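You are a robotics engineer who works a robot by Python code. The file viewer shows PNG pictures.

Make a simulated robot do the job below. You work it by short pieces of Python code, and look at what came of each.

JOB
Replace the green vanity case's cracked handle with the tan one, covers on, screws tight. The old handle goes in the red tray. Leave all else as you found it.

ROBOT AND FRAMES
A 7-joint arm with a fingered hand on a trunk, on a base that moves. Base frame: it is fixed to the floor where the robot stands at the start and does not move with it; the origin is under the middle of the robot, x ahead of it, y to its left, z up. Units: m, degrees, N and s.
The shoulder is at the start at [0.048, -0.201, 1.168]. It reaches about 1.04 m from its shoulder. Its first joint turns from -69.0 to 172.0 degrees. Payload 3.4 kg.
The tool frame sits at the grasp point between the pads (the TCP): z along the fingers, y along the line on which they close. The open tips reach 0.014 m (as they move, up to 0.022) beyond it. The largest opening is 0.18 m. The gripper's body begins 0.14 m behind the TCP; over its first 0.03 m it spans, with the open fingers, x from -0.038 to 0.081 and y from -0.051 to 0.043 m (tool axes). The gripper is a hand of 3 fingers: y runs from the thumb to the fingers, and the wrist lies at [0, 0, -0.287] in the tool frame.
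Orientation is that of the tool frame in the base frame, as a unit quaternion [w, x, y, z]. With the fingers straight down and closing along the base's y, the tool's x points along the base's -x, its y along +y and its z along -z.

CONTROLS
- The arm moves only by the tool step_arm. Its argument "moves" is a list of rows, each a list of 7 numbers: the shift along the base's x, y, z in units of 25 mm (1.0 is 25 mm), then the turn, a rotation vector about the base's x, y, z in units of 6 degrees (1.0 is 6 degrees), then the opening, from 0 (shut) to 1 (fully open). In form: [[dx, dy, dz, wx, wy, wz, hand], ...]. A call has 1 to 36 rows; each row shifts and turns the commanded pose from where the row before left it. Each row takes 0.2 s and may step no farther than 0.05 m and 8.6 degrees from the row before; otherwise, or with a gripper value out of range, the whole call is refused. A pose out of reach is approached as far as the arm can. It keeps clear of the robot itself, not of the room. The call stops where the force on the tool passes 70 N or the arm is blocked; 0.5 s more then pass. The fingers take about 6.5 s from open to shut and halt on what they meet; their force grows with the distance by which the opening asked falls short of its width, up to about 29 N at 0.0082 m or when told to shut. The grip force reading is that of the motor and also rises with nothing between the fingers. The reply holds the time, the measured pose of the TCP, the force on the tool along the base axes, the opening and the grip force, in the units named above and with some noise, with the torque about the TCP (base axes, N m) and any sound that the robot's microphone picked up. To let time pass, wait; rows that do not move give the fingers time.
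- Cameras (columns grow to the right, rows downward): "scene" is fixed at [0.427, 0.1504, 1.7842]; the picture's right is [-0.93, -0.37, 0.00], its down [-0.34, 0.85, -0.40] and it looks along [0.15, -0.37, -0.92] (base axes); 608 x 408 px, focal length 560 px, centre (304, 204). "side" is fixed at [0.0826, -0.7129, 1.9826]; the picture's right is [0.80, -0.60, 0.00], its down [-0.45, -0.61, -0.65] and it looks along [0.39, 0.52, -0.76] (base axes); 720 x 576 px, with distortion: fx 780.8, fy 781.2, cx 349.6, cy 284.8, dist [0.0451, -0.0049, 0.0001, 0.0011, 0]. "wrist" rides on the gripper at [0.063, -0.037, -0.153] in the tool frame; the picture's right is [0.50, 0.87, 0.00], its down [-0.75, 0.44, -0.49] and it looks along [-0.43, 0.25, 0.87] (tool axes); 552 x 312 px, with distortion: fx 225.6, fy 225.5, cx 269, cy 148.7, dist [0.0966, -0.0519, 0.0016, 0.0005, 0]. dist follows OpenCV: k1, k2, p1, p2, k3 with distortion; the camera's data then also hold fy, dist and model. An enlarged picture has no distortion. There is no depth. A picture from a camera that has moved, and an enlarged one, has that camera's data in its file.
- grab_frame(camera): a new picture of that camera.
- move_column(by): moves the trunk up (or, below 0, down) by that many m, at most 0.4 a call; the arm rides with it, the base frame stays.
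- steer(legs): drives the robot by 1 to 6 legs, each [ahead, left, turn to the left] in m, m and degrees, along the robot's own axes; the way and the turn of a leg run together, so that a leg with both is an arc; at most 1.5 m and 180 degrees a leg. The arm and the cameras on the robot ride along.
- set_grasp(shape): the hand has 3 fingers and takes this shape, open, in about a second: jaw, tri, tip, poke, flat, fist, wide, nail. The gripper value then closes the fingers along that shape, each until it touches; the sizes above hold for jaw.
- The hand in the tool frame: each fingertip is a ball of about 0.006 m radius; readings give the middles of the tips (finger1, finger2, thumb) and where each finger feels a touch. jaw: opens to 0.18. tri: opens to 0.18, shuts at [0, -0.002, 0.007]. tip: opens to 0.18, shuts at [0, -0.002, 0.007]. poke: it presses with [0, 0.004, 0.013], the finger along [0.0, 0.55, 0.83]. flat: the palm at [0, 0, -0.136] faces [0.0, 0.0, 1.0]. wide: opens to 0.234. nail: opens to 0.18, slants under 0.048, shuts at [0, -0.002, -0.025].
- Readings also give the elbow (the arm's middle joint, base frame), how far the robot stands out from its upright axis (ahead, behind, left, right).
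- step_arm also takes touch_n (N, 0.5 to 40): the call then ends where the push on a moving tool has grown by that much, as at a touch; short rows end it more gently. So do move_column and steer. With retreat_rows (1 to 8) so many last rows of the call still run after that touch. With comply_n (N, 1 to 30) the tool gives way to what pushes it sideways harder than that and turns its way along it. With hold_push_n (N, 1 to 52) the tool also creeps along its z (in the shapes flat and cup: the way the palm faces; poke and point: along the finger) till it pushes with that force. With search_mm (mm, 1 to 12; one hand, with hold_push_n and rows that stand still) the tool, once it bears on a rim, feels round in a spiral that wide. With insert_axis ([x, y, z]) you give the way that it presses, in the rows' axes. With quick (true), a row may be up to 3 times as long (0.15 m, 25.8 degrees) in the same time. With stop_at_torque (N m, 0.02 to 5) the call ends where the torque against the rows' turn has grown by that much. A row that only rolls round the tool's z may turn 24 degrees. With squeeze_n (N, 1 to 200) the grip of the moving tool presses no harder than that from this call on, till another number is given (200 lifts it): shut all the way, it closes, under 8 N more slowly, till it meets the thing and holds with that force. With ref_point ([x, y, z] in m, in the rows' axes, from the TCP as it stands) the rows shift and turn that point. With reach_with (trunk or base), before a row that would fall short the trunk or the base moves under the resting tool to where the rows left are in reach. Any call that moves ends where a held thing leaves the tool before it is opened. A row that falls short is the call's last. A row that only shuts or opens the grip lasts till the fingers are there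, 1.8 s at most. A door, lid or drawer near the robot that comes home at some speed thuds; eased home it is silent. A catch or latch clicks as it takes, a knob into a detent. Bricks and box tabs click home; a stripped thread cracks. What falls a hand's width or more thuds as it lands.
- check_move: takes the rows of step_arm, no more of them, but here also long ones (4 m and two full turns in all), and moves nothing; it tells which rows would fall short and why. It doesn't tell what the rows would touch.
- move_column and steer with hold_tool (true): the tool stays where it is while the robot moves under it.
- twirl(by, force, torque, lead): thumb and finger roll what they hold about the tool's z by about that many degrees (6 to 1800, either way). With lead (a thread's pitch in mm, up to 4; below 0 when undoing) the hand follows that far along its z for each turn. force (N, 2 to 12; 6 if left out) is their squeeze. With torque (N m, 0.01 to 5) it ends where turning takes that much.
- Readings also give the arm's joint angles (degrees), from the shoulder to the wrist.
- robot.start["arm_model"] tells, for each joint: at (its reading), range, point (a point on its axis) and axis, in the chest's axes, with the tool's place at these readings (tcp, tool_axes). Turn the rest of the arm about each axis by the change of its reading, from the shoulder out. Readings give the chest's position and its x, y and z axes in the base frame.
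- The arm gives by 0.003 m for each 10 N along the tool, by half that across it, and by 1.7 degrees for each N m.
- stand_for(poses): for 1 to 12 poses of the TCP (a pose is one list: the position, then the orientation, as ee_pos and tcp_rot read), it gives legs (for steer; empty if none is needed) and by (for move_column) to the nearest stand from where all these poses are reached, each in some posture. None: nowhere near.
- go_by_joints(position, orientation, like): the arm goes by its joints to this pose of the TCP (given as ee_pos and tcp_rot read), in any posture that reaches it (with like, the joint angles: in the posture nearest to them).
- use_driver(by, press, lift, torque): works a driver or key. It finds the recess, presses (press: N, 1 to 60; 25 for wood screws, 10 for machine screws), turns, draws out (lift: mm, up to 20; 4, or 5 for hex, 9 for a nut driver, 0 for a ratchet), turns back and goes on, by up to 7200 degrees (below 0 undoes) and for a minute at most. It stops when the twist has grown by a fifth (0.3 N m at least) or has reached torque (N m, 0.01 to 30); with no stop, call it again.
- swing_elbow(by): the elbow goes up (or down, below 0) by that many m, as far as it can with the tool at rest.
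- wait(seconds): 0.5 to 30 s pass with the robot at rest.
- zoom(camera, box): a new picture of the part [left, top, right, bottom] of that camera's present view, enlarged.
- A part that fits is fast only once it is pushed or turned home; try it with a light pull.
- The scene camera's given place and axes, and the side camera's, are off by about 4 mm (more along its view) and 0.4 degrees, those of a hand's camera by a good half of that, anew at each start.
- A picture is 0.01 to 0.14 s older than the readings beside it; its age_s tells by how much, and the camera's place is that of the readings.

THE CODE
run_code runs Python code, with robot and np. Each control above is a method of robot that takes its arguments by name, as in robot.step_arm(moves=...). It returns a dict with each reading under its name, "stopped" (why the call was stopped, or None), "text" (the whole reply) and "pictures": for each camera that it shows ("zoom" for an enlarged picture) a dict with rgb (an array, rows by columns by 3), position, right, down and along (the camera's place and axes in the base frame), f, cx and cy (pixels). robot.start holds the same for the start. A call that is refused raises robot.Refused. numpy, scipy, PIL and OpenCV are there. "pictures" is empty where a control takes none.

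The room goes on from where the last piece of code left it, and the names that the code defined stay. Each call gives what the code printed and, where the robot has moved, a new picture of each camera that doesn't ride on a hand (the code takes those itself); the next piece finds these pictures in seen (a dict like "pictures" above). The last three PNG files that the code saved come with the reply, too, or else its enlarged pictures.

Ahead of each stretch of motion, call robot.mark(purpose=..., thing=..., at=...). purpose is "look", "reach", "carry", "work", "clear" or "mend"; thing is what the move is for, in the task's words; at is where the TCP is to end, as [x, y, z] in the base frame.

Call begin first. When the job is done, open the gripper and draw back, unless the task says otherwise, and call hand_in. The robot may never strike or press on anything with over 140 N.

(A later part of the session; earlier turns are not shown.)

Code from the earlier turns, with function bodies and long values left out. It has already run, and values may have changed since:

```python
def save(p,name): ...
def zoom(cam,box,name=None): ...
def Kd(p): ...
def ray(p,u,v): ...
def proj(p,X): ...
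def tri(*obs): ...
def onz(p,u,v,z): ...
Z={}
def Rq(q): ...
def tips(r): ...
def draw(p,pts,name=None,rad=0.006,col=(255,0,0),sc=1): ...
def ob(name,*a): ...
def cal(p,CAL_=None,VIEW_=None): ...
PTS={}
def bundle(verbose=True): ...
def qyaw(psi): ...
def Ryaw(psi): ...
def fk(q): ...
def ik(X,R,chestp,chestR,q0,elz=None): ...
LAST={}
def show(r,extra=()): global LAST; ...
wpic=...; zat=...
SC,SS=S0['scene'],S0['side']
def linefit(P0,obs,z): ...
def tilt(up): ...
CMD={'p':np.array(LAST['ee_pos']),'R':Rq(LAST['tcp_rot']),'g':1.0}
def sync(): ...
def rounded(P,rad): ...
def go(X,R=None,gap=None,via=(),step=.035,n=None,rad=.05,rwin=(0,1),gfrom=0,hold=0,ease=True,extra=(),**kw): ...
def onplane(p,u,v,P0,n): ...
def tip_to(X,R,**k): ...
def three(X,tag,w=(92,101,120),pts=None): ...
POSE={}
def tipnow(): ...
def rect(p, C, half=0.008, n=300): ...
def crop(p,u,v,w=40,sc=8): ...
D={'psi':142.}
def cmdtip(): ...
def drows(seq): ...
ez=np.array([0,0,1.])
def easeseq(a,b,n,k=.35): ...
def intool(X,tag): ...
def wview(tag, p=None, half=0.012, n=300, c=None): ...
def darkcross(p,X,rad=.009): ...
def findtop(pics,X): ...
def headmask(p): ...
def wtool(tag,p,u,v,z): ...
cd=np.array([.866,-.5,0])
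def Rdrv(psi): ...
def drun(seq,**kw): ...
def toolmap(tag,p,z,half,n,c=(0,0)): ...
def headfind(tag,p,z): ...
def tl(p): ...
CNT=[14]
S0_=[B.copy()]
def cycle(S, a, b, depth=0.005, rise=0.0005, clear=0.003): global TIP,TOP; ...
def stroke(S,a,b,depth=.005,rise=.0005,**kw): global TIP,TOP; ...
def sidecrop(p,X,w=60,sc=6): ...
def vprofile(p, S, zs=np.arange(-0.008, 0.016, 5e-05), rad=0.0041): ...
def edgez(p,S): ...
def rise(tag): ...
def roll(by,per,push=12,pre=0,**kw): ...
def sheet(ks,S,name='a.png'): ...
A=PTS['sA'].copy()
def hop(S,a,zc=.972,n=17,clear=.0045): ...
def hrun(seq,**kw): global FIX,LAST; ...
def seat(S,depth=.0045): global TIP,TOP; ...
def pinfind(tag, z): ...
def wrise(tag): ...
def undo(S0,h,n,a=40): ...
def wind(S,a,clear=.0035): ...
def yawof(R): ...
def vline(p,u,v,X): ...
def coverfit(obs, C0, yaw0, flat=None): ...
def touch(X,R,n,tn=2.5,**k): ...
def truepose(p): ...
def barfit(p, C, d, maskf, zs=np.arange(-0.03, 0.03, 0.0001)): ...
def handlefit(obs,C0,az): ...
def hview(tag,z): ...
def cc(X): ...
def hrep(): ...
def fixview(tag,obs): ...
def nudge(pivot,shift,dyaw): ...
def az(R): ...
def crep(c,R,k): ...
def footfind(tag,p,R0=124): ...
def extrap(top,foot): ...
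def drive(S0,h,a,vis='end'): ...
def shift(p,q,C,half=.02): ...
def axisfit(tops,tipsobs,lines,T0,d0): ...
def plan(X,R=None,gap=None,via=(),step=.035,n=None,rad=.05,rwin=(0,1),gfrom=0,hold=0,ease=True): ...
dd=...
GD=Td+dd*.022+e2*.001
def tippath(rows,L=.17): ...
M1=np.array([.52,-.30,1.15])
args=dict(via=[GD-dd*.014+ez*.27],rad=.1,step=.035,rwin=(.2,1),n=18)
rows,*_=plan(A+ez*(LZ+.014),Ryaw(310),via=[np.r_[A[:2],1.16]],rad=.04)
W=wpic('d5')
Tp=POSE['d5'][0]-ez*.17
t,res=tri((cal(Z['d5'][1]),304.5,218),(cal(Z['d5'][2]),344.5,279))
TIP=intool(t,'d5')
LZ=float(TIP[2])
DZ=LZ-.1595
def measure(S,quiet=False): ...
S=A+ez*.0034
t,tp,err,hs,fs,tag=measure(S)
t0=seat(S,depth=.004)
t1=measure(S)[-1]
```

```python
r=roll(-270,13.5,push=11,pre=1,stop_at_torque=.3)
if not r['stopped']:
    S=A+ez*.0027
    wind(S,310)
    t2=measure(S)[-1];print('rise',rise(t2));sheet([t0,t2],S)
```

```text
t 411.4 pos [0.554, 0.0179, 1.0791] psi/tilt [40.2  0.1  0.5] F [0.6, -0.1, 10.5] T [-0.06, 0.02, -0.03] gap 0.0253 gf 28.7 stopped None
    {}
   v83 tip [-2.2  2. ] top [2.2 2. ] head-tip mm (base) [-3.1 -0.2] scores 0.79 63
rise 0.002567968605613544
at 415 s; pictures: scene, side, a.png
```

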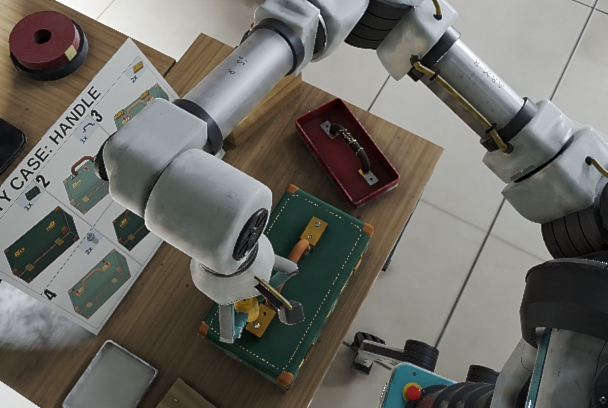

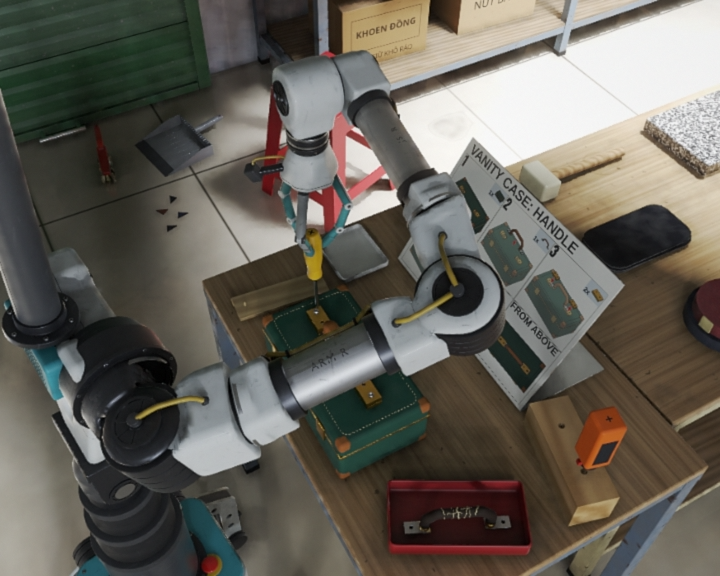

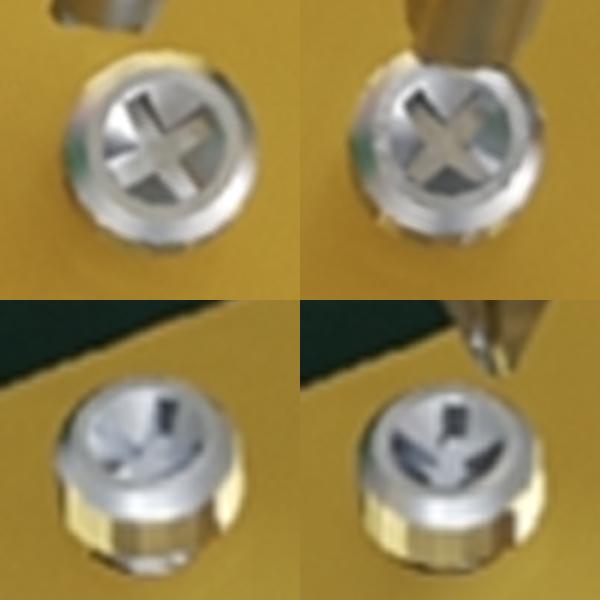

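```python
t3=seat(S,depth=.0045)
r=roll(-270,18,push=11,pre=1,stop_at_torque=.3)
print(CMD, D, r['joint angles'])
print(PTS)
```

```text
v84 tip [-2.2  2. ] top [2.2 2. ] head-tip mm (base) [-3.1 -0.2] scores 0.8 67
   seated F [-0.7, 0.5, 4.8]
t 420.2 pos [0.5527, 0.0191, 1.0783] psi/tilt [40.  0. -0.] F [-0.5, -0.6, 8.7] T [-0.08, 0.03, 0.0] gap 0.0257 gf 28.7 stopped None
    {}
{'p': array([0.5539, 0.0168, 1.0754]), 'R': Rotation.from_matrix(array([[-0.766 , -0.6428,  0.    ],
                            [-0.6428,  0.766 ,  0.    ],
                            [-0.    ,  0.    , -1.    ]])), 'g': 0.0} {'psi': 40.0} [135.3, 23.0, -109.4, 101.8, -54.6, 82.2, 119.7]
{'A1': array([0.5693, 0.0254, 0.9077]), 'A2': array([0.5416, 0.0293, 0.9078]), 'A3': array([ 0.5353, -0.016 ,  0.9079]), 'B1': array([ 0.5385, -0.1901,  0.9075]), 'B2': array([ 0.511 , -0.1864,  0.9077]), 'B4': array([ 0.5449, -0.1452,  0.9078]), 'Eh': array([ 0.7345, -0.4619,  0.8511]), 'Et': array([ 0.7353, -0.4632,  1.0074]), 'Yh': array([ 0.7678, -0.3834,  0.8512]), 'Yt': array([ 0.7706, -0.3822,  0.9776]), 'hA': array([ 0.5505, -0.0072,  0.9077]), 'hB': array([ 0.5296, -0.1538,  0.9079]), 'k1': array([ 0.7552, -0.3218,  0.8513]), 'k2': array([ 0.6818, -0.4966,  0.8512]), 'k3': array([ 0.7455, -0.524 ,  0.851 ]), 'peg': array([0.6485, 0.162 , 0.7986]), 'sA': array([0.5539, 0.0168, 0.9112]), 'sB': array([ 0.5264, -0.1777,  0.9113]), 'tab': array([0.6381, 0.1616, 0.7922]), 'tc': array([ 0.9501, -0.562 ,  0.7801]), 'B3': array([ 0.5175, -0.1414,  0.9081]), 'n1': array([0.491 , 0.2229, 0.7937]), 'n2': array([0.631 , 0.1733, 0.794 ])}
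at 420 s; pictures: scene, side, 894_zoom.png, 895_zoom.png, 896_zoom.png
```

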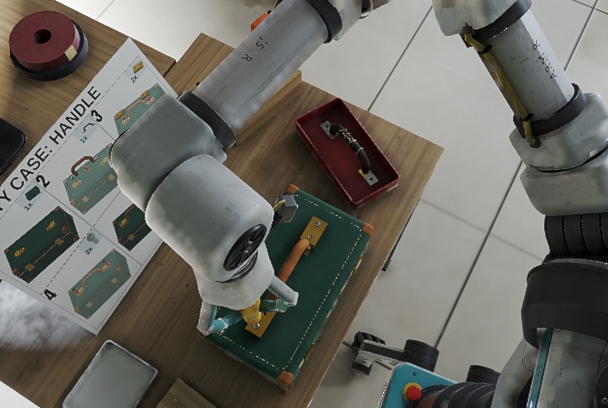

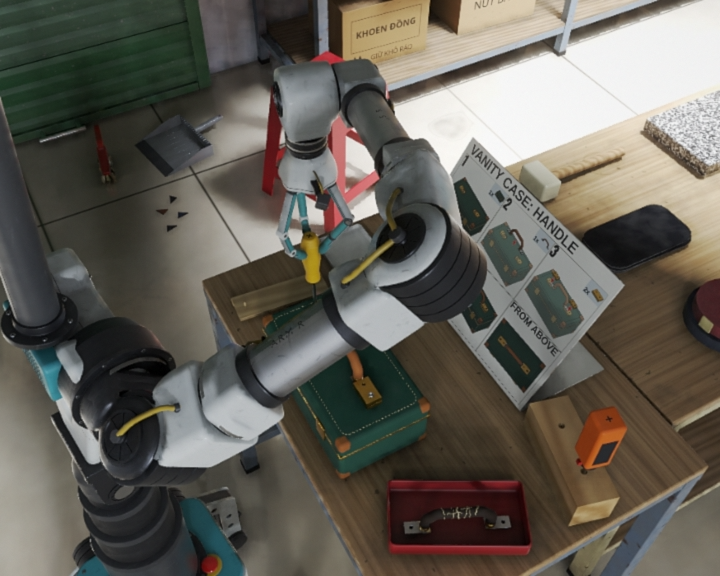

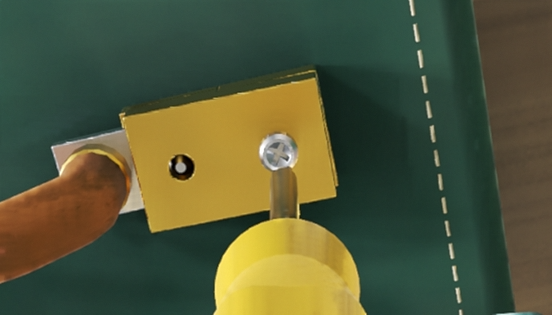

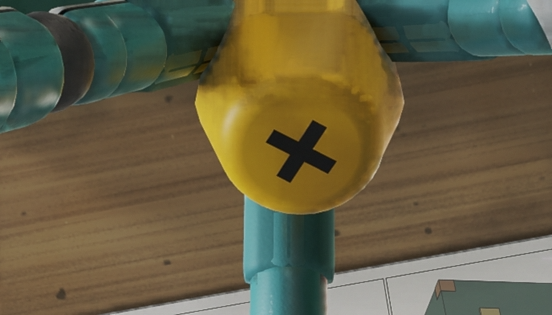

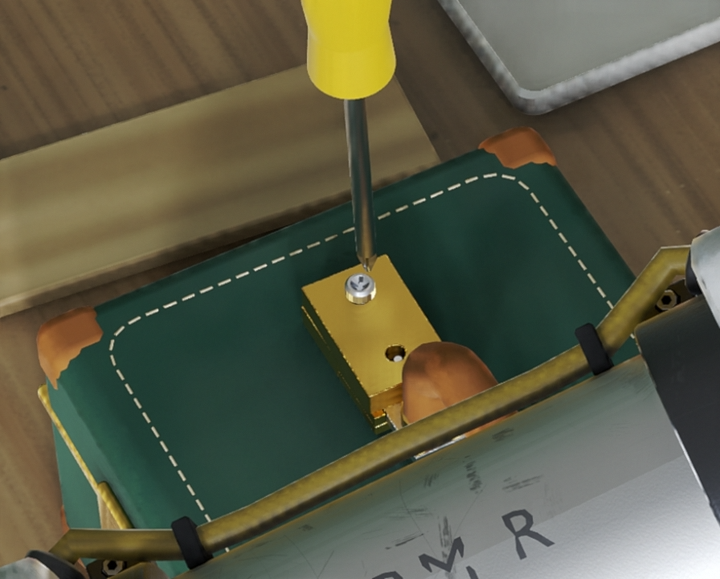

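```python
YH=np.array([0.7678,-0.3834,0.8512]);Ry=Ryaw(126.5)
X=YH+ez*(LZ+.018)
robot.mark(purpose='carry',thing='yellow screwdriver back to its block',at=[float(x) for x in X])
via=[np.r_[CMD['p'][:2],1.165],np.r_[X[:2],1.135]]
rows,_,_,_=plan(X,Ry,None,via,.035,26,.05,(.15,.9))
print(tippath(rows,LZ).round(3)[::2])
r=go(X,Ry,via=via,n=26,rwin=(.15,.9));print(r['joint angles'])
o=three(YH+ez*.01,'yb1',pts=[tipnow(),YH])
```

```text
[[ 0.554  0.017  1.084  0.554  0.017  0.915]
 [ 0.554  0.017  1.104  0.554  0.017  0.935]
 [ 0.554  0.016  1.131  0.554  0.016  0.962]
 [ 0.565 -0.004  1.159  0.565 -0.004  0.989]
 [ 0.588 -0.047  1.16   0.588 -0.047  0.991]
 [ 0.616 -0.099  1.156  0.616 -0.099  0.987]
 [ 0.647 -0.157  1.152  0.647 -0.157  0.983]
 [ 0.679 -0.218  1.147  0.679 -0.218  0.978]
 [ 0.71  -0.276  1.143  0.71  -0.276  0.974]
 [ 0.738 -0.328  1.139  0.738 -0.328  0.97 ]
 [ 0.76  -0.369  1.127  0.76  -0.369  0.958]
 [ 0.768 -0.383  1.094  0.768 -0.383  0.925]
 [ 0.768 -0.383  1.067  0.768 -0.383  0.898]
 [ 0.768 -0.383  1.047  0.768 -0.383  0.878]]
t 426.5 pos [0.7673, -0.3824, 1.0347] psi/tilt [126.3   0.1  -0.2] F [0.3, -0.3, -0.4] T [0.02, 0.02, 0.01] gap 0.025 gf 29.0 stopped None
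  * touch [[0.0143, 0.008, 0.0065], [-0.0103, 0.0083, 0.006], [0.0, -0.0122, 0.007]]
  * joints allow a turn about the tool's z of [200.0, -140.0]
  rows 28 err mm [-0.5  1.  -3.9] deg [-0.2   0.1  -0.25]
[120.0, 50.5, -108.5, 63.7, -77.0, 97.6, -24.8]
at 427 s; pictures: scene, side, a.png, b.png, c.png
```

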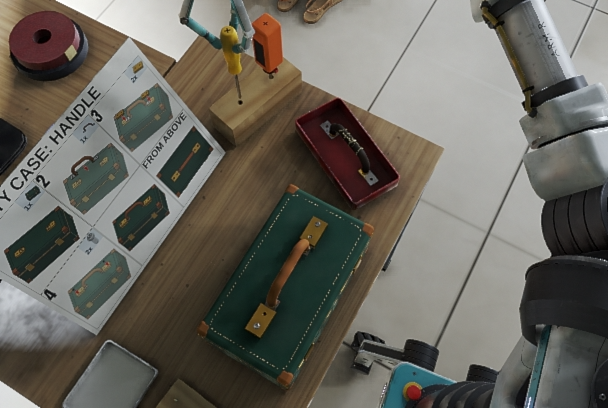

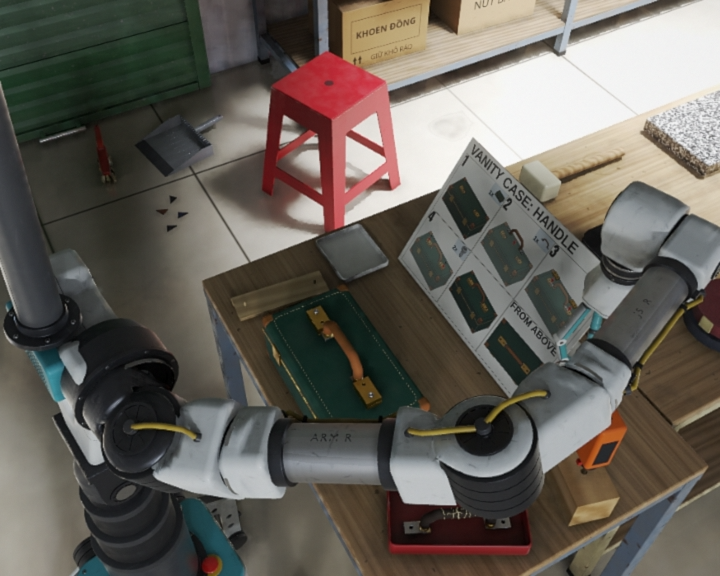

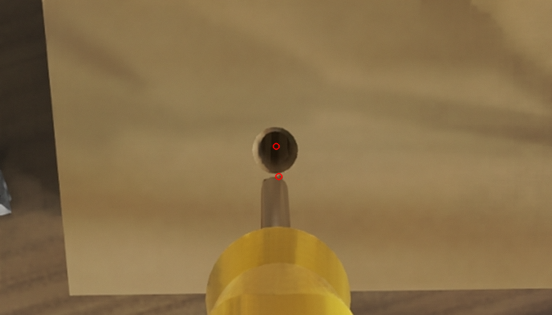

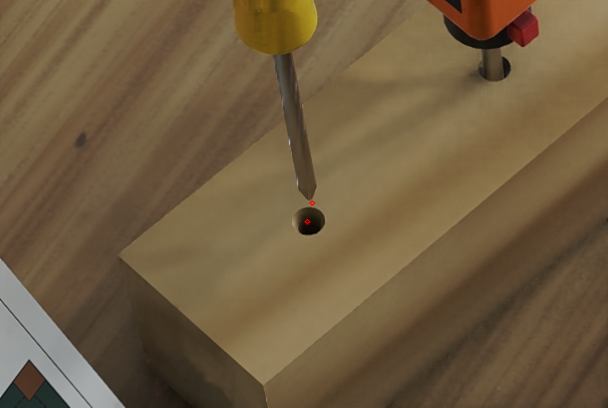

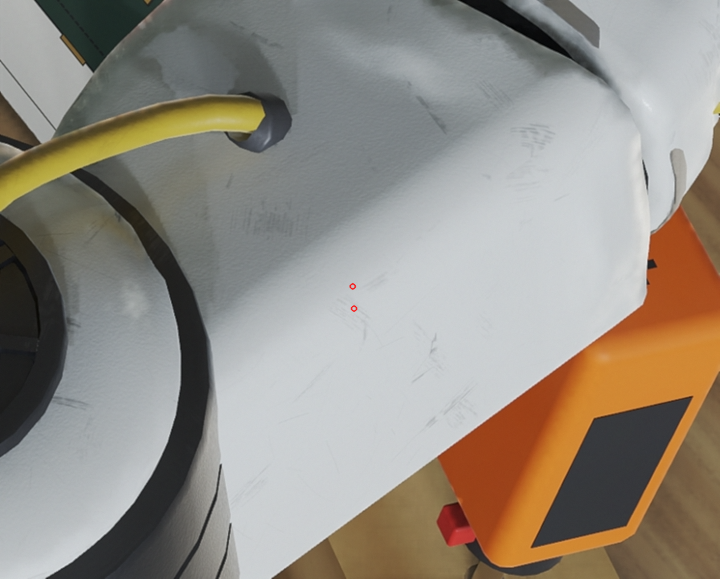

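```python
t=tri((cal(o[0]),275,175),(cal(o[1]),307,199));h=tri((cal(o[0]),275,150),(cal(o[1]),308.5,221))
print(t,h,tipnow())
sync();print(CMD)
```

```text
(array([ 0.7652, -0.382 ,  0.8676]), array([0.0001, 0.0001])) (array([ 0.7671, -0.383 ,  0.8523]), array([0.0001, 0.0001])) [ 0.7641 -0.3825  0.8653]
{'p': array([ 0.7673, -0.3824,  1.0347]), 'R': Rotation.from_matrix(array([[ 0.5914, -0.8064, -0.0018],
                            [-0.8064, -0.5914, -0.0036],
                            [ 0.0018,  0.0036, -1.    ]])), 'g': 0.0}
at 427 s; pictures: none, as the robot has not moved
```

```python
xy=CMD['p'][:2]+np.array([.0019,-.001])
robot.mark(purpose='carry',thing='yellow screwdriver back to its block',at=[float(xy[0]),float(xy[1]),.957])
r=go(np.r_[xy+[-.0006,0],.9545],Ry,via=[np.r_[xy,1.025]],n=12,rad=.005,ease=False,touch_n=3)
print(tipnow())
EH=PTS['Eh'];ET=PTS['Et']
o=three(np.r_[EH[:2],.9],'e1',w=(120,101,120))
```

```text
t 430.5 pos [0.7696, -0.3837, 0.957] psi/tilt [126.8   0.   -0. ] F [-0.4, -0.2, -0.2] T [0.01, 0.0, 0.02] gap 0.025 gf 29.4 stopped None
  * touch [[0.014, 0.0083, 0.0065], [-0.0108, 0.008, 0.0066], [-0.0005, -0.0124, 0.0058]]
  * joints allow a turn about the tool's z of [200.0, -140.0]
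  rows 12 err mm [ 1.  -0.3  2.5] deg [-0.   -0.    0.27]
[ 0.7667 -0.3832  0.7876]
at 430 s; pictures: scene, side, a.png, b.png, c.png
```

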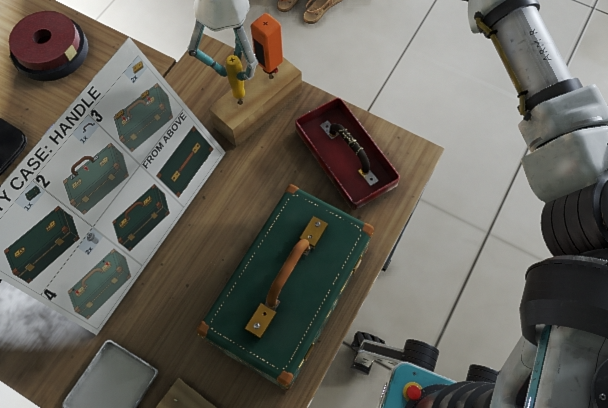

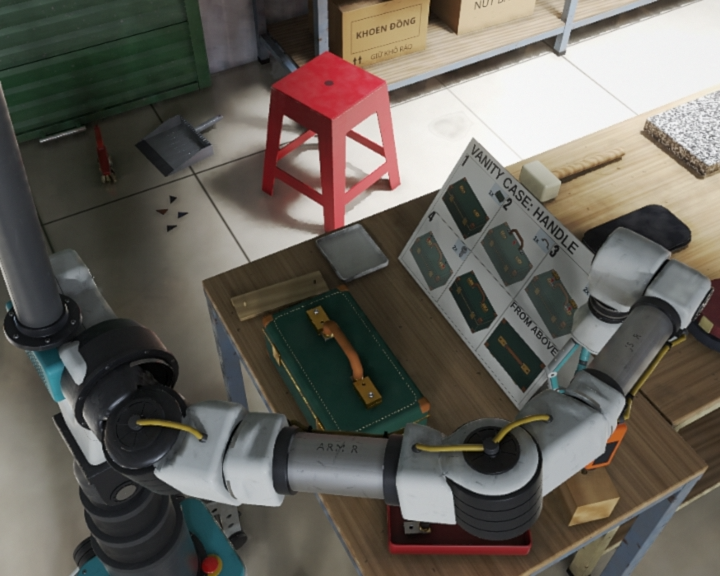

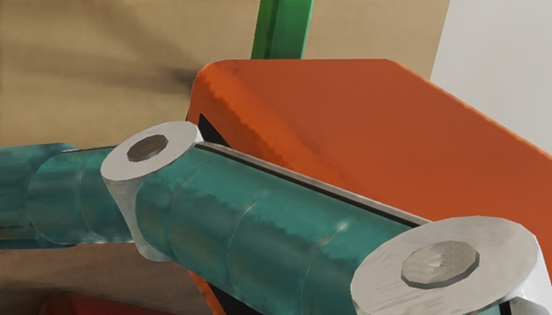

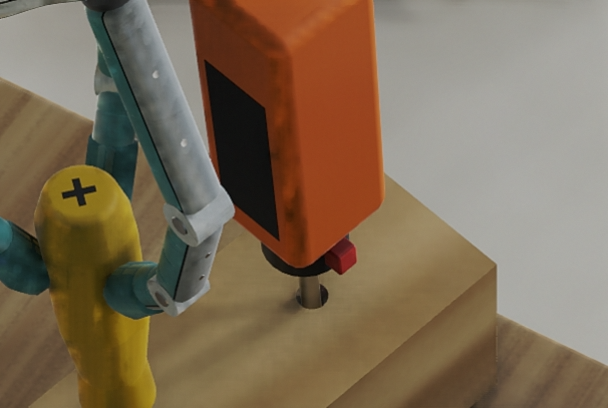

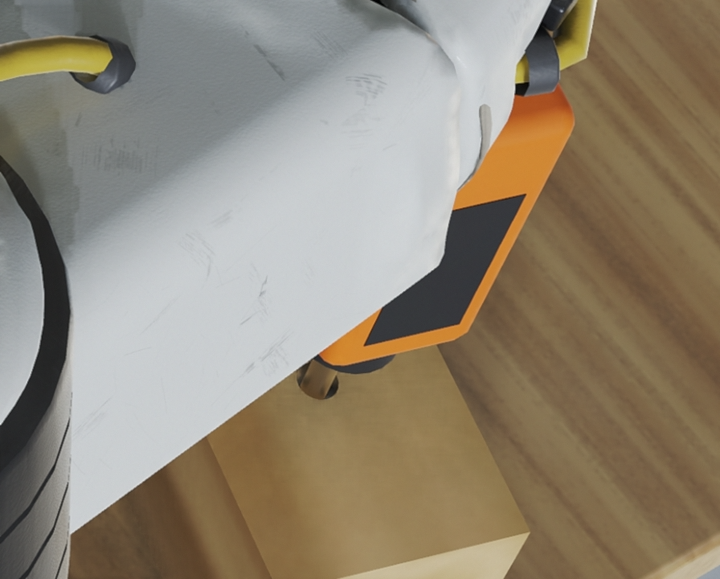

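```python
W=wpic('e1');save(W,'a.png')
gd=np.array([np.cos(np.radians(-24)),np.sin(np.radians(-24)),0])
pg=zat(W,np.r_[EH[:2],.891]+gd*.03,92,'b.png')
pr=zat(SC,np.r_[EH[:2],.891],60,'c.png')
```

```text
at 430 s; pictures: a.png, b.png, c.png
```

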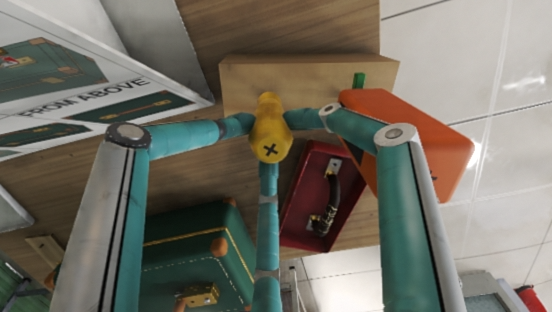

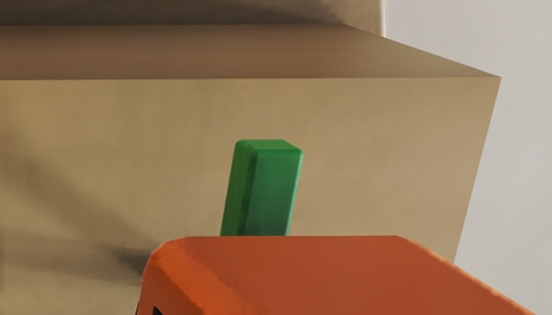

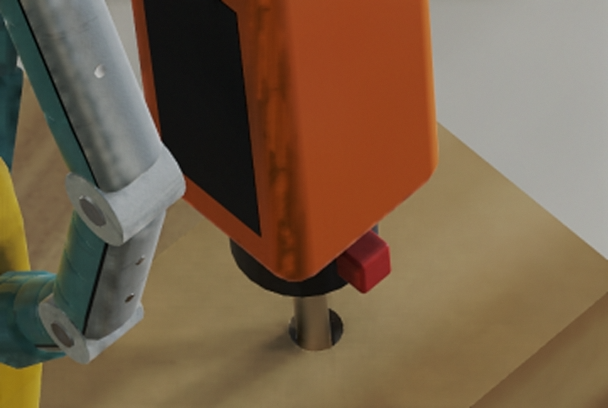

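```python
def onplane(p,u,v,P0,n):
    a=onz(p,u,v,.8);b=onz(p,u,v,1.0);a=np.array(a).ravel();b=np.array(b).ravel();d=b-a
    return a+d*((P0-a)@n)/(d@n)
sd=np.cross(ez,gd);C0=np.r_[EH[:2]+.25*(ET[:2]-EH[:2]),0]
for nm,p,u,v in [('green mid',pg,269,145),('red mid',pr,376,270)]:
    q=onplane(cal(p),u,v,C0,sd);print(nm,q,(q-C0)@gd)
for nm,p,u,v in [('g tl',pg,249,151),('g tr',pg,303,151),('g bl',pg,236,140),('g br',pg,288,140)]:
    q=onplane(cal(p),u,v,onplane(cal(pg),269,145,C0,sd),gd);print(nm,q,(q-C0)@sd)
```

```text
green mid [ 0.7623 -0.4745  0.8853] 0.030245679085833973
red mid [ 0.7163 -0.454   0.8891] -0.020142503584669263
g tl [ 0.7642 -0.4702  0.89  ] 0.004662437004062238
g tr [ 0.7608 -0.478   0.8894] -0.0037995581130883535
g bl [ 0.7639 -0.4708  0.8818] 0.004019972600505528
g br [ 0.7605 -0.4785  0.8813] -0.004404191284124667
at 430 s; pictures: none, as the robot has not moved
```

```python
robot.mark(purpose='clear',thing='yellow screwdriver',at=[float(CMD['p'][0]),float(CMD['p'][1]),1.04])
r=go(CMD['p'],gap=.044,n=1)
Re=Ryaw(66);XE=np.r_[.7348,-.4623,1.036]
robot.mark(purpose='reach',thing='electric screwdriver',at=[float(x) for x in XE])
via=[np.r_[CMD['p'][:2],1.052]]
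rows,_,_,_=plan(XE,Re,.082,via,.035,15,.02,(.48,1),.45)
print(tippath(rows,.0).round(3)[:,:3].T, np.cumsum(np.array(rows)[:,5]*6).round())
r=go(XE,Re,gap=.082,via=via,n=15,rad=.02,rwin=(.48,1),gfrom=.45);print(r['fingertips'],r['joint angles'])
o=three(ET,'e2',w=(140,101,120))
```

```text
t 431.9 pos [0.7696, -0.3837, 0.9574] psi/tilt [126.8   0.   -0. ] F [0.2, 0.1, -0.6] T [-0.03, 0.01, -0.01] gap 0.0448 gf 0.0 stopped None
  * mean force [-0.21, 0.07, -0.47]
  * joints allow a turn about the tool's z of [200.0, -140.0]
  rows 1 err mm [ 1.  -0.3  2.9] deg [-0.   -0.    0.27]
[[ 0.769  0.769  0.769  0.769  0.769  0.769  0.769  0.765  0.758  0.752  0.746  0.742  0.739  0.737  0.735]
 [-0.383 -0.383 -0.383 -0.383 -0.383 -0.383 -0.383 -0.391 -0.408 -0.423 -0.435 -0.445 -0.452 -0.458 -0.462]
 [ 0.959  0.965  0.974  0.985  0.999  1.015  1.033  1.048  1.047  1.044  1.042  1.04   1.038  1.037  1.036]] [  0.   0.   0.   0.   0.   0.   0.  -6. -14. -22. -29. -37. -45. -53. -60.]
t 435.6 pos [0.7363, -0.4617, 1.0396] psi/tilt [66.2 -0.3  0.2] F [0.5, 0.7, -0.1] T [0.01, 0.02, 0.06] gap 0.0818 gf 0.2 stopped None
  * joints allow a turn about the tool's z of [140.0, -200.0]
  rows 15 err mm [1.5 0.6 3.6] deg [ 0.19 -0.29  0.17]
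[[0.0404, 0.0233, 0.0066], [-0.0406, 0.0232, 0.0071], [0.0001, -0.0464, 0.0069]] [122.6, 58.5, -109.5, 64.2, -79.4, 99.3, 28.0]
at 436 s; pictures: scene, side, a.png, b.png, c.png
```

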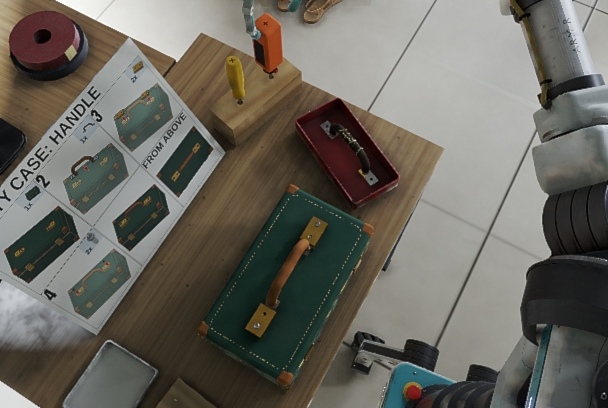

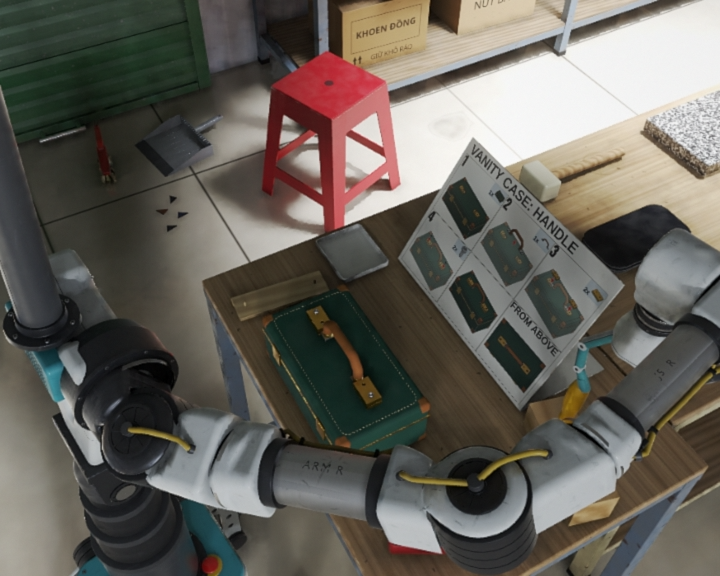

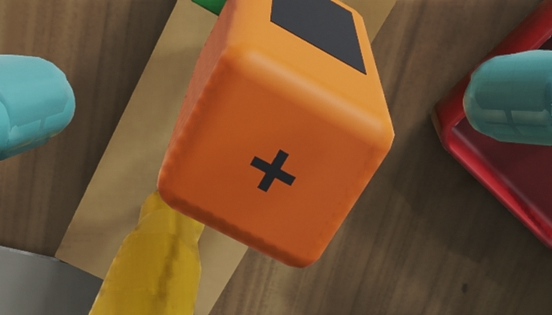

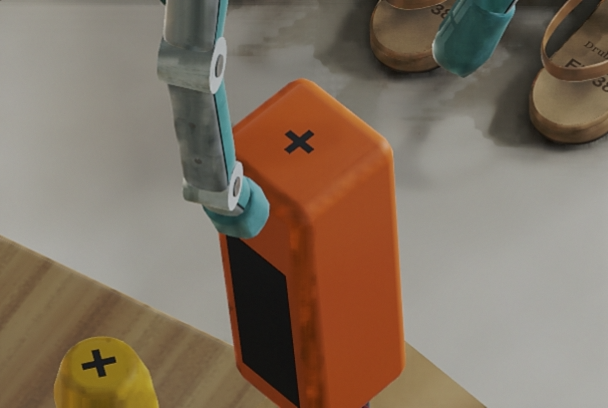

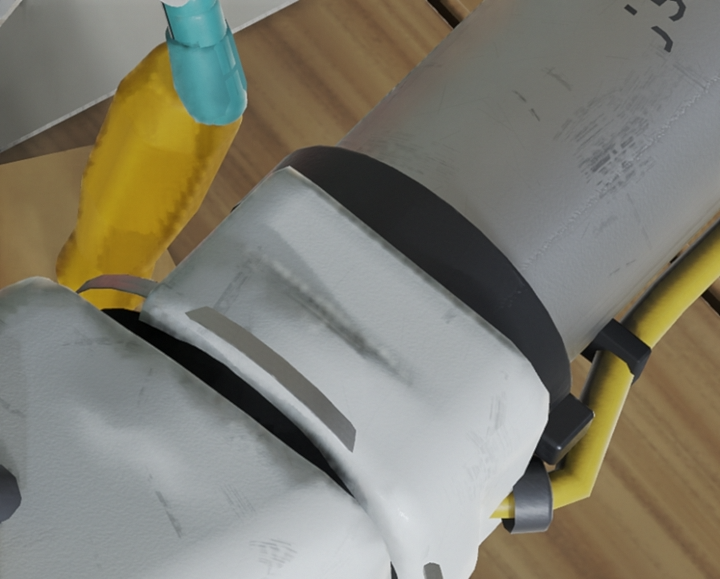

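```python
CMD['p']=CMD['p']+np.array([.0012,.0002,.0033])
T=tri((cal(o[0]),273,170.5),(cal(o[1]),299,142));print('top',T)
zt=T[0][2]
def az(p,a,b,z):
    d=onz(cal(p),*b,z)-onz(cal(p),*a,z);return np.degrees(np.arctan2(d[1],d[0])),np.linalg.norm(d)
print(az(o[0],(293,181),(253,160),zt),az(o[0],(285,152),(262,190),zt),az(o[0],(290,265),(168,206),zt-.003),az(o[0],(390,152),(320,257),zt-.003))
W=wpic('e2');pg2=zat(W,np.r_[EH[:2],.887]+gd*.025,92,'a.png')
draw(cal(pg2),[C0+ez*.891+gd*.030+sd*s for s in (-.004,.004)]+[C0+ez*.883+gd*.030-sd*.004],'a.png',rad=.0007)
```

```text
top (array([ 0.7356, -0.4603,  1.0085]), array([0., 0.]))
(np.float64(-23.310533183547186), np.float64(0.00991706190543773)) (np.float64(66.45701101578645), np.float64(0.010163499240613586)) (np.float64(-22.551396158262353), np.float64(0.031364116014612)) (np.float64(66.48507569497154), np.float64(0.029719962032791238))
at 436 s; pictures: a.png
```

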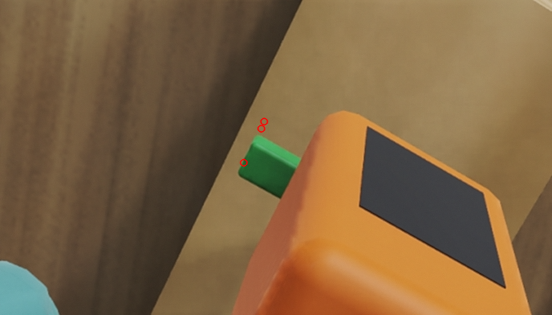

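```python
g1=tri((cal(pg),249,151),(cal(pg2),238,174));g2=tri((cal(pg),303,151),(cal(pg2),253,141));g3=tri((cal(pg),288,140),(cal(pg2),257,135))
print(g1,g2,g3)
gd=np.array([np.cos(np.radians(-23.3)),np.sin(np.radians(-23.3)),0]);sd=np.cross(ez,gd)
EC=np.r_[T[0][:2],0]
for g in (g1,g2,g3): print(((g[0]-EC)@gd).round(4),((g[0]-EC)@sd).round(4),g[0][2].round(4))
q=onplane(cal(pr),376,270,EC,sd);print('red',q,(q-EC)@gd)
print('hole',onz(cal(pr),316,328,.8515), onz(cal(pr),289,328,.8515)-onz(cal(pr),343,328,.8515))
print('yellow top',onz(cal(o[1]),99,362,.9776))
```

```text
(array([ 0.7649, -0.4691,  0.8933]), array([0.0005, 0.0005])) (array([ 0.7621, -0.4763,  0.8942]), array([0.0005, 0.0005])) (array([ 0.762 , -0.4764,  0.8873]), array([0.0007, 0.0007]))
0.0304 0.0035 0.8933
0.0306 -0.0042 0.8942
0.0306 -0.0044 0.8873
red [ 0.715  -0.4514  0.893 ] -0.022442735962734085
hole [ 0.7341 -0.4619  0.8515] [0.01  0.004 0.   ]
yellow top [ 0.7705 -0.3875  0.9776]
at 436 s; pictures: none, as the robot has not moved
```

```python
Re=Ryaw(66.7);XB=np.array([.7353,-.4607,.898])
robot.mark(purpose='reach',thing="electric screwdriver's direction bar",at=[float(x) for x in XB])
r=go(XB,Re,gap=.074,n=10);print(r['fingertips']);print(tips(r))
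o=three(XB-ez*.007,'e3',w=(150,90,120))
```

```text
t 438.1 pos [0.7368, -0.4601, 0.8966] psi/tilt [66.6 -0.2  0.1] F [0.1, 0.1, 0.1] T [0.01, 0.0, 0.0] gap 0.074 gf 0.1 stopped None
  * joints allow a turn about the tool's z of [140.0, -200.0]
  rows 10 err mm [ 1.5  0.6 -1.4] deg [ 0.13 -0.19 -0.11]
[[0.0374, 0.0223, 0.0073], [-0.0373, 0.021, 0.007], [0.0, -0.0441, 0.0075]]
[[ 0.7015 -0.4855  0.8891]
 [ 0.7324 -0.4175  0.8897]
 [ 0.7773 -0.4776  0.8892]]
at 438 s; pictures: scene, side, a.png, b.png, c.png
```

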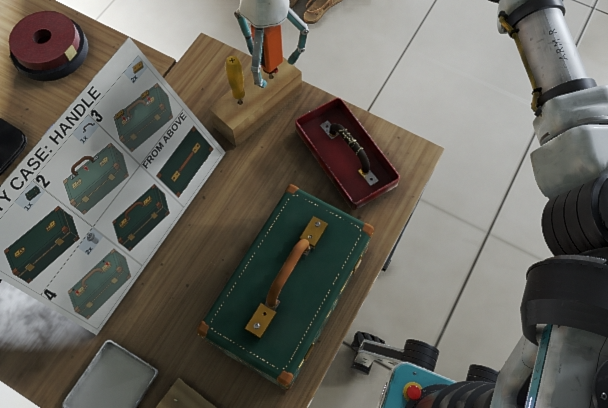

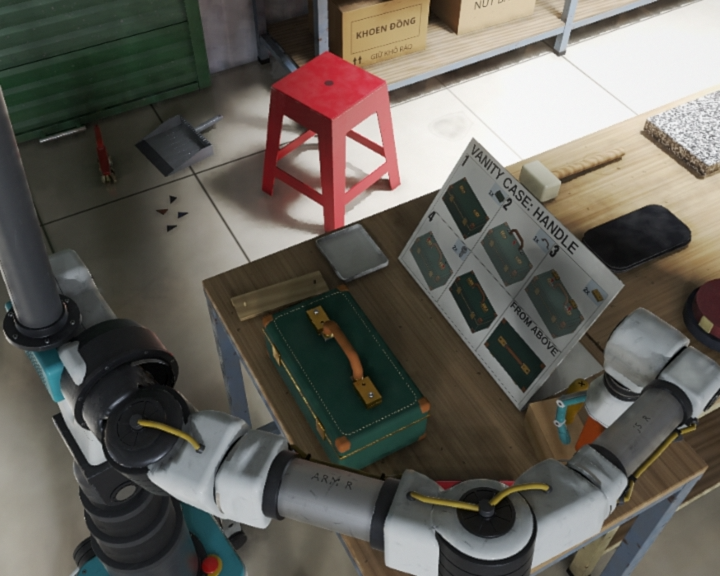

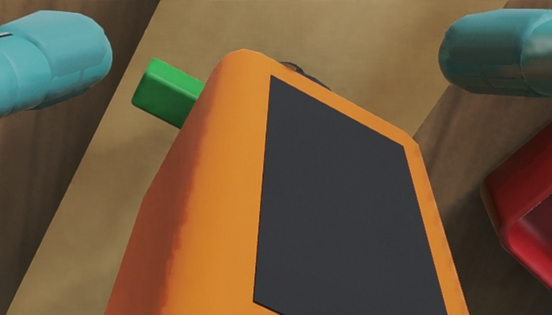

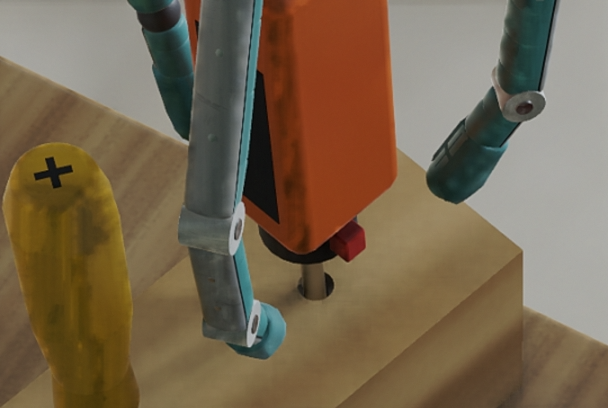

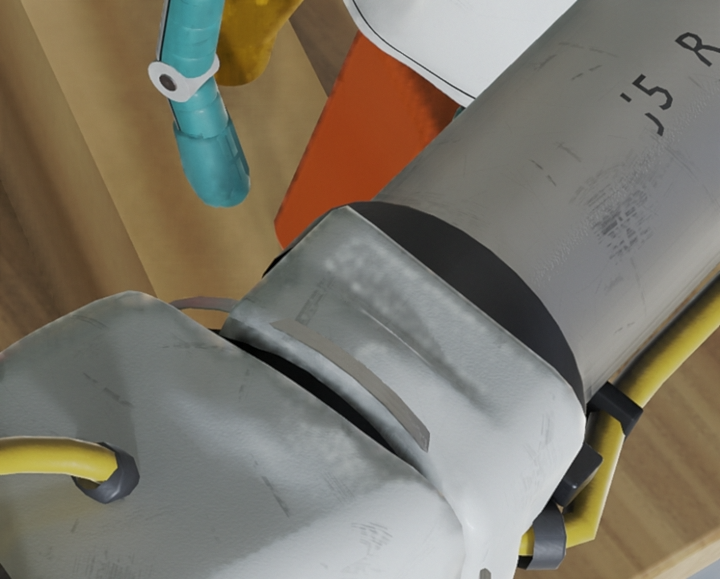

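```python
for a,b in [((249,151),(131,101)),((303,151),(145,80)),((288,140),(157,58))]:
    g=tri((cal(pg),*a),(cal(o[0]),*b));print(g,((g[0]-tips(r)[2])@sd).round(4))
robot.mark(purpose='work',thing="electric screwdriver's direction bar",at=[float(x) for x in XB])
r=go(CMD['p']+np.array([-.001,-.0004,.0003]),Re,gap=.030,n=1,hold=3,squeeze_n=7,extra=('touch','fingertips'))
o=three(XB-ez*.007,'e4',w=(150,90,120))
```

```text
(array([ 0.7649, -0.4698,  0.8919]), array([0., 0.])) 0.0023
(array([ 0.7623, -0.476 ,  0.8951]), array([0.0005, 0.0005])) -0.0045
(array([ 0.7614, -0.4771,  0.8852]), array([0.0005, 0.0005])) -0.0058
t 439.9 pos [0.7343, -0.4609, 0.8964] psi/tilt [66.6 -0.2  0.3] F [1.1, -0.7, 0.3] T [-0.02, -0.06, 0.02] gap 0.0397 gf 6.8 stopped None
  touch [[0.0191, 0.0121, -0.0001], [-0.0182, 0.0106, -0.0007], [0.0003, -0.0203, 0.0063]]
  fingertips [[0.0189, 0.0108, 0.006], [-0.018, 0.0094, 0.006], [-0.0007, -0.0252, 0.0058]]
  * mean force [0.95, -0.56, 0.22]
  * joints allow a turn about the tool's z of [140.0, -200.0]
  * heard click
  rows 4 err mm [ 0.   0.2 -1.9] deg [ 0.28 -0.22 -0.11]
at 440 s; pictures: scene, side, a.png, b.png, c.png
```

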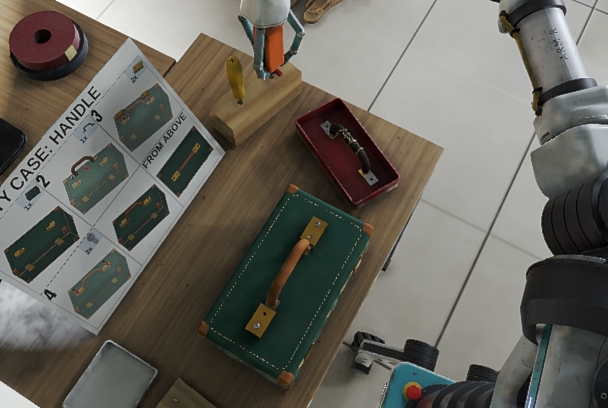

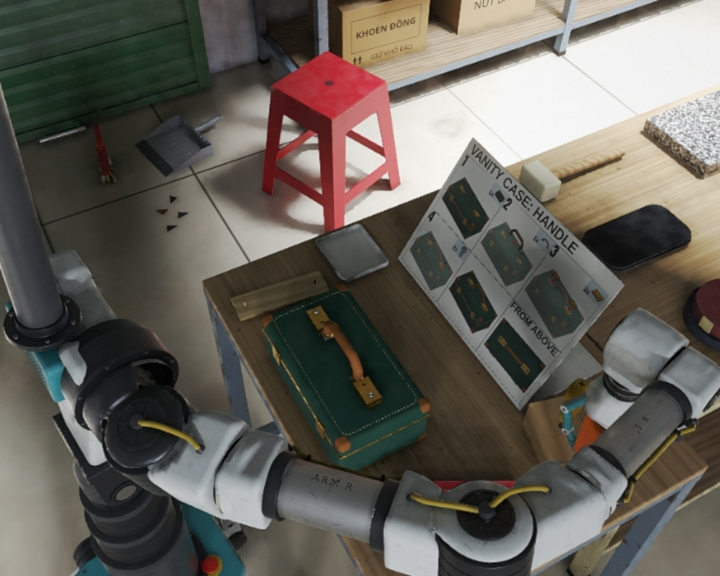

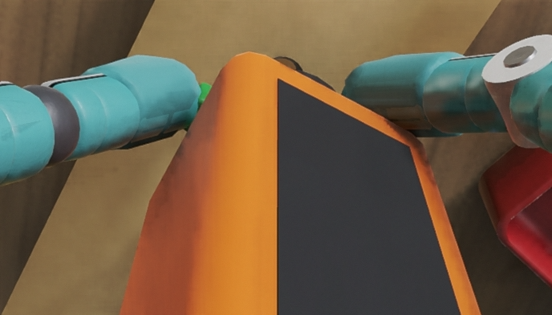

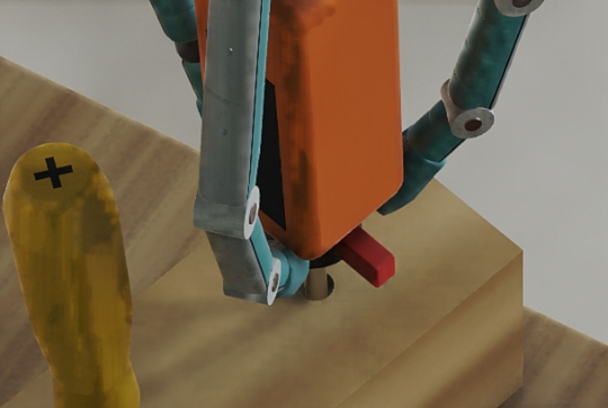

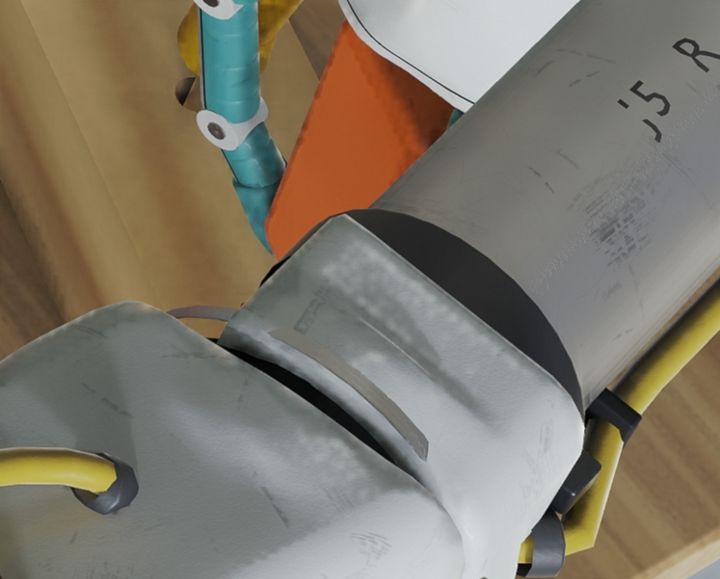

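```python
XG=np.array([.7347,-.4607,.946])
robot.mark(purpose='reach',thing='electric screwdriver',at=[float(x) for x in XG])
r=go(CMD['p'],Re,gap=.058,n=1)
r=go(XG,Re,n=4)
r=go(XG,Re,gap=0,n=1,hold=3,squeeze_n=200,extra=('touch','fingertips'))
o=three(XG-ez*.02,'e5',w=(200,110,120))
```

```text
t 441.7 pos [0.7337, -0.459, 0.8976] psi/tilt [66.6 -0.1  0.2] F [-0.2, -0.2, 0.5] T [-0.02, -0.01, 0.01] gap 0.0571 gf 0.0 stopped None
  * mean force [0.24, -0.13, -0.97]
  * joints allow a turn about the tool's z of [140.0, -200.0]
  rows 1 err mm [-0.6  2.1 -0.7] deg [ 0.22 -0.13 -0.11]
t 443.1 pos [0.7344, -0.4612, 0.945] psi/tilt [66.6 -0.2  0.1] F [-0.7, 0.2, -0.1] T [0.03, 0.01, -0.01] gap 0.0571 gf 0.0 stopped None
  * joints allow a turn about the tool's z of [140.0, -200.0]
  rows 4 err mm [-0.3 -0.5 -1. ] deg [ 0.13 -0.19 -0.11]
t 445.4 pos [0.7341, -0.4611, 0.9445] psi/tilt [66.6 -0.1  0.3] F [0.9, -0.2, -1.2] T [0.02, 0.05, 0.02] gap 0.0406 gf 29.3 stopped None
  touch [[0.0214, 0.013, 0.0067], [-0.0211, 0.0132, 0.0069], [0.0002, -0.0177, 0.005]]
  fingertips [[0.0245, 0.0134, 0.0065], [-0.0242, 0.0135, 0.007], [-0.0005, -0.0208, 0.0048]]
  * mean force [0.3, -0.18, -0.07]
  * joints allow a turn about the tool's z of [140.0, -200.0]
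  rows 4 err mm [-0.6 -0.4 -1.5] deg [ 0.32 -0.07 -0.11]
at 445 s; pictures: scene, side, a.png, b.png, c.png
```

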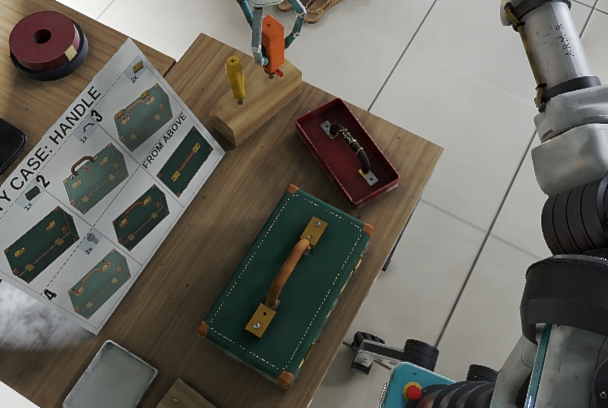

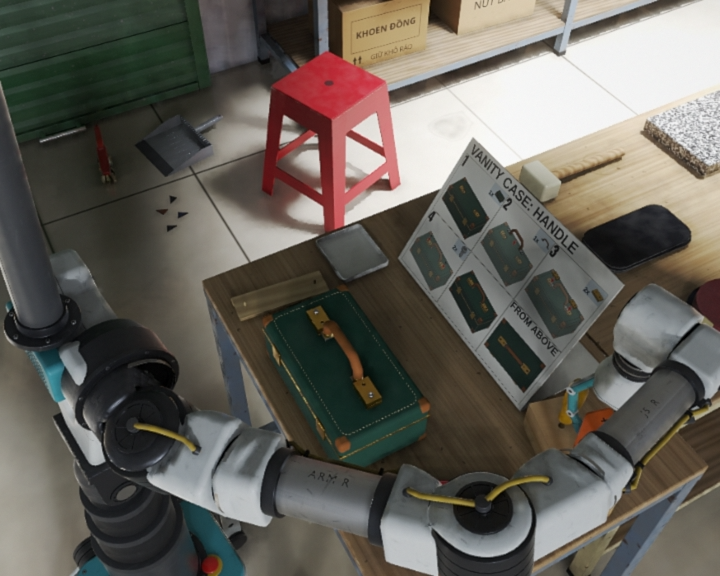

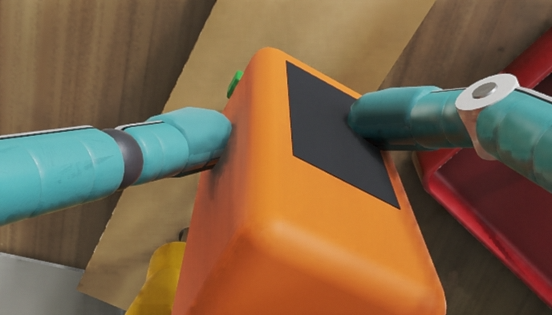

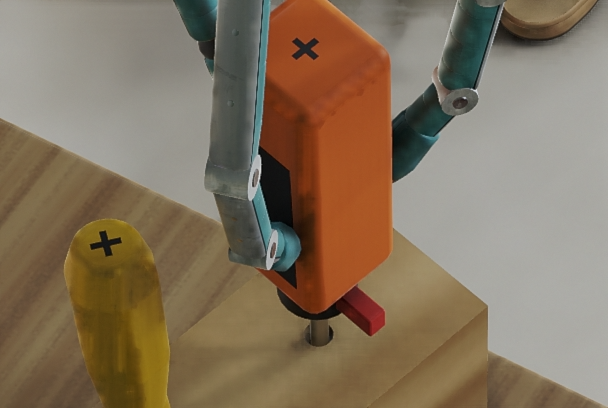

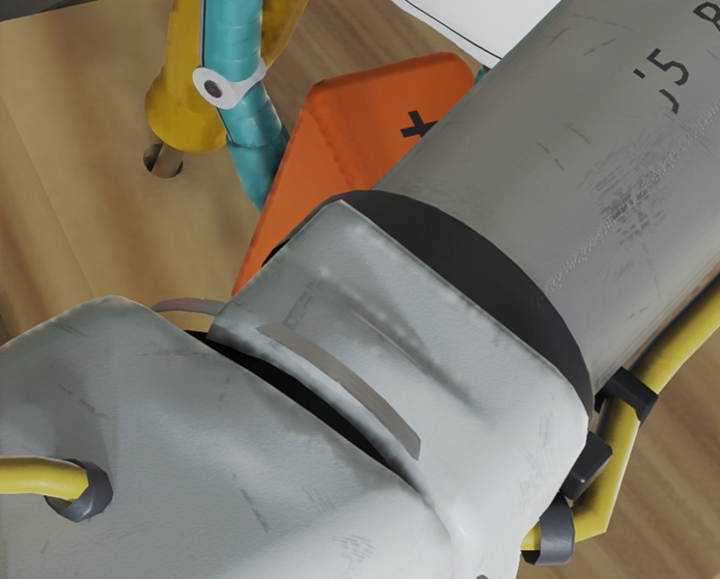

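```python
def etop(tag):
    W=wpic(tag);POSE[tag]=(np.array(LAST['ee_pos']),Rq(LAST['tcp_rot']));P_,R_=POSE[tag]
    pt=zat(W,P_+R_.apply([0,0.003,-.064]),140);uv=darkcross(tl(pt),np.array([0,.004,-.064]),.008)
    return onz(tl(pt),*uv,-.064),pt,W
for i in range(3):
    tp,pt,W=etop('e6');print((tp*1e3).round(2))
    rr=robot.grab_frame(camera='wrist');print(rr.get('time_s'),rr.get('fingertips'))
save(pt,'a.png');save(W,'b.png')
```

```text
[ -3.13   5.04 -64.  ]
None None
[ -3.13   5.03 -64.  ]
None None
[ -3.12   5.04 -64.  ]
None None
at 445 s; pictures: a.png, b.png
```

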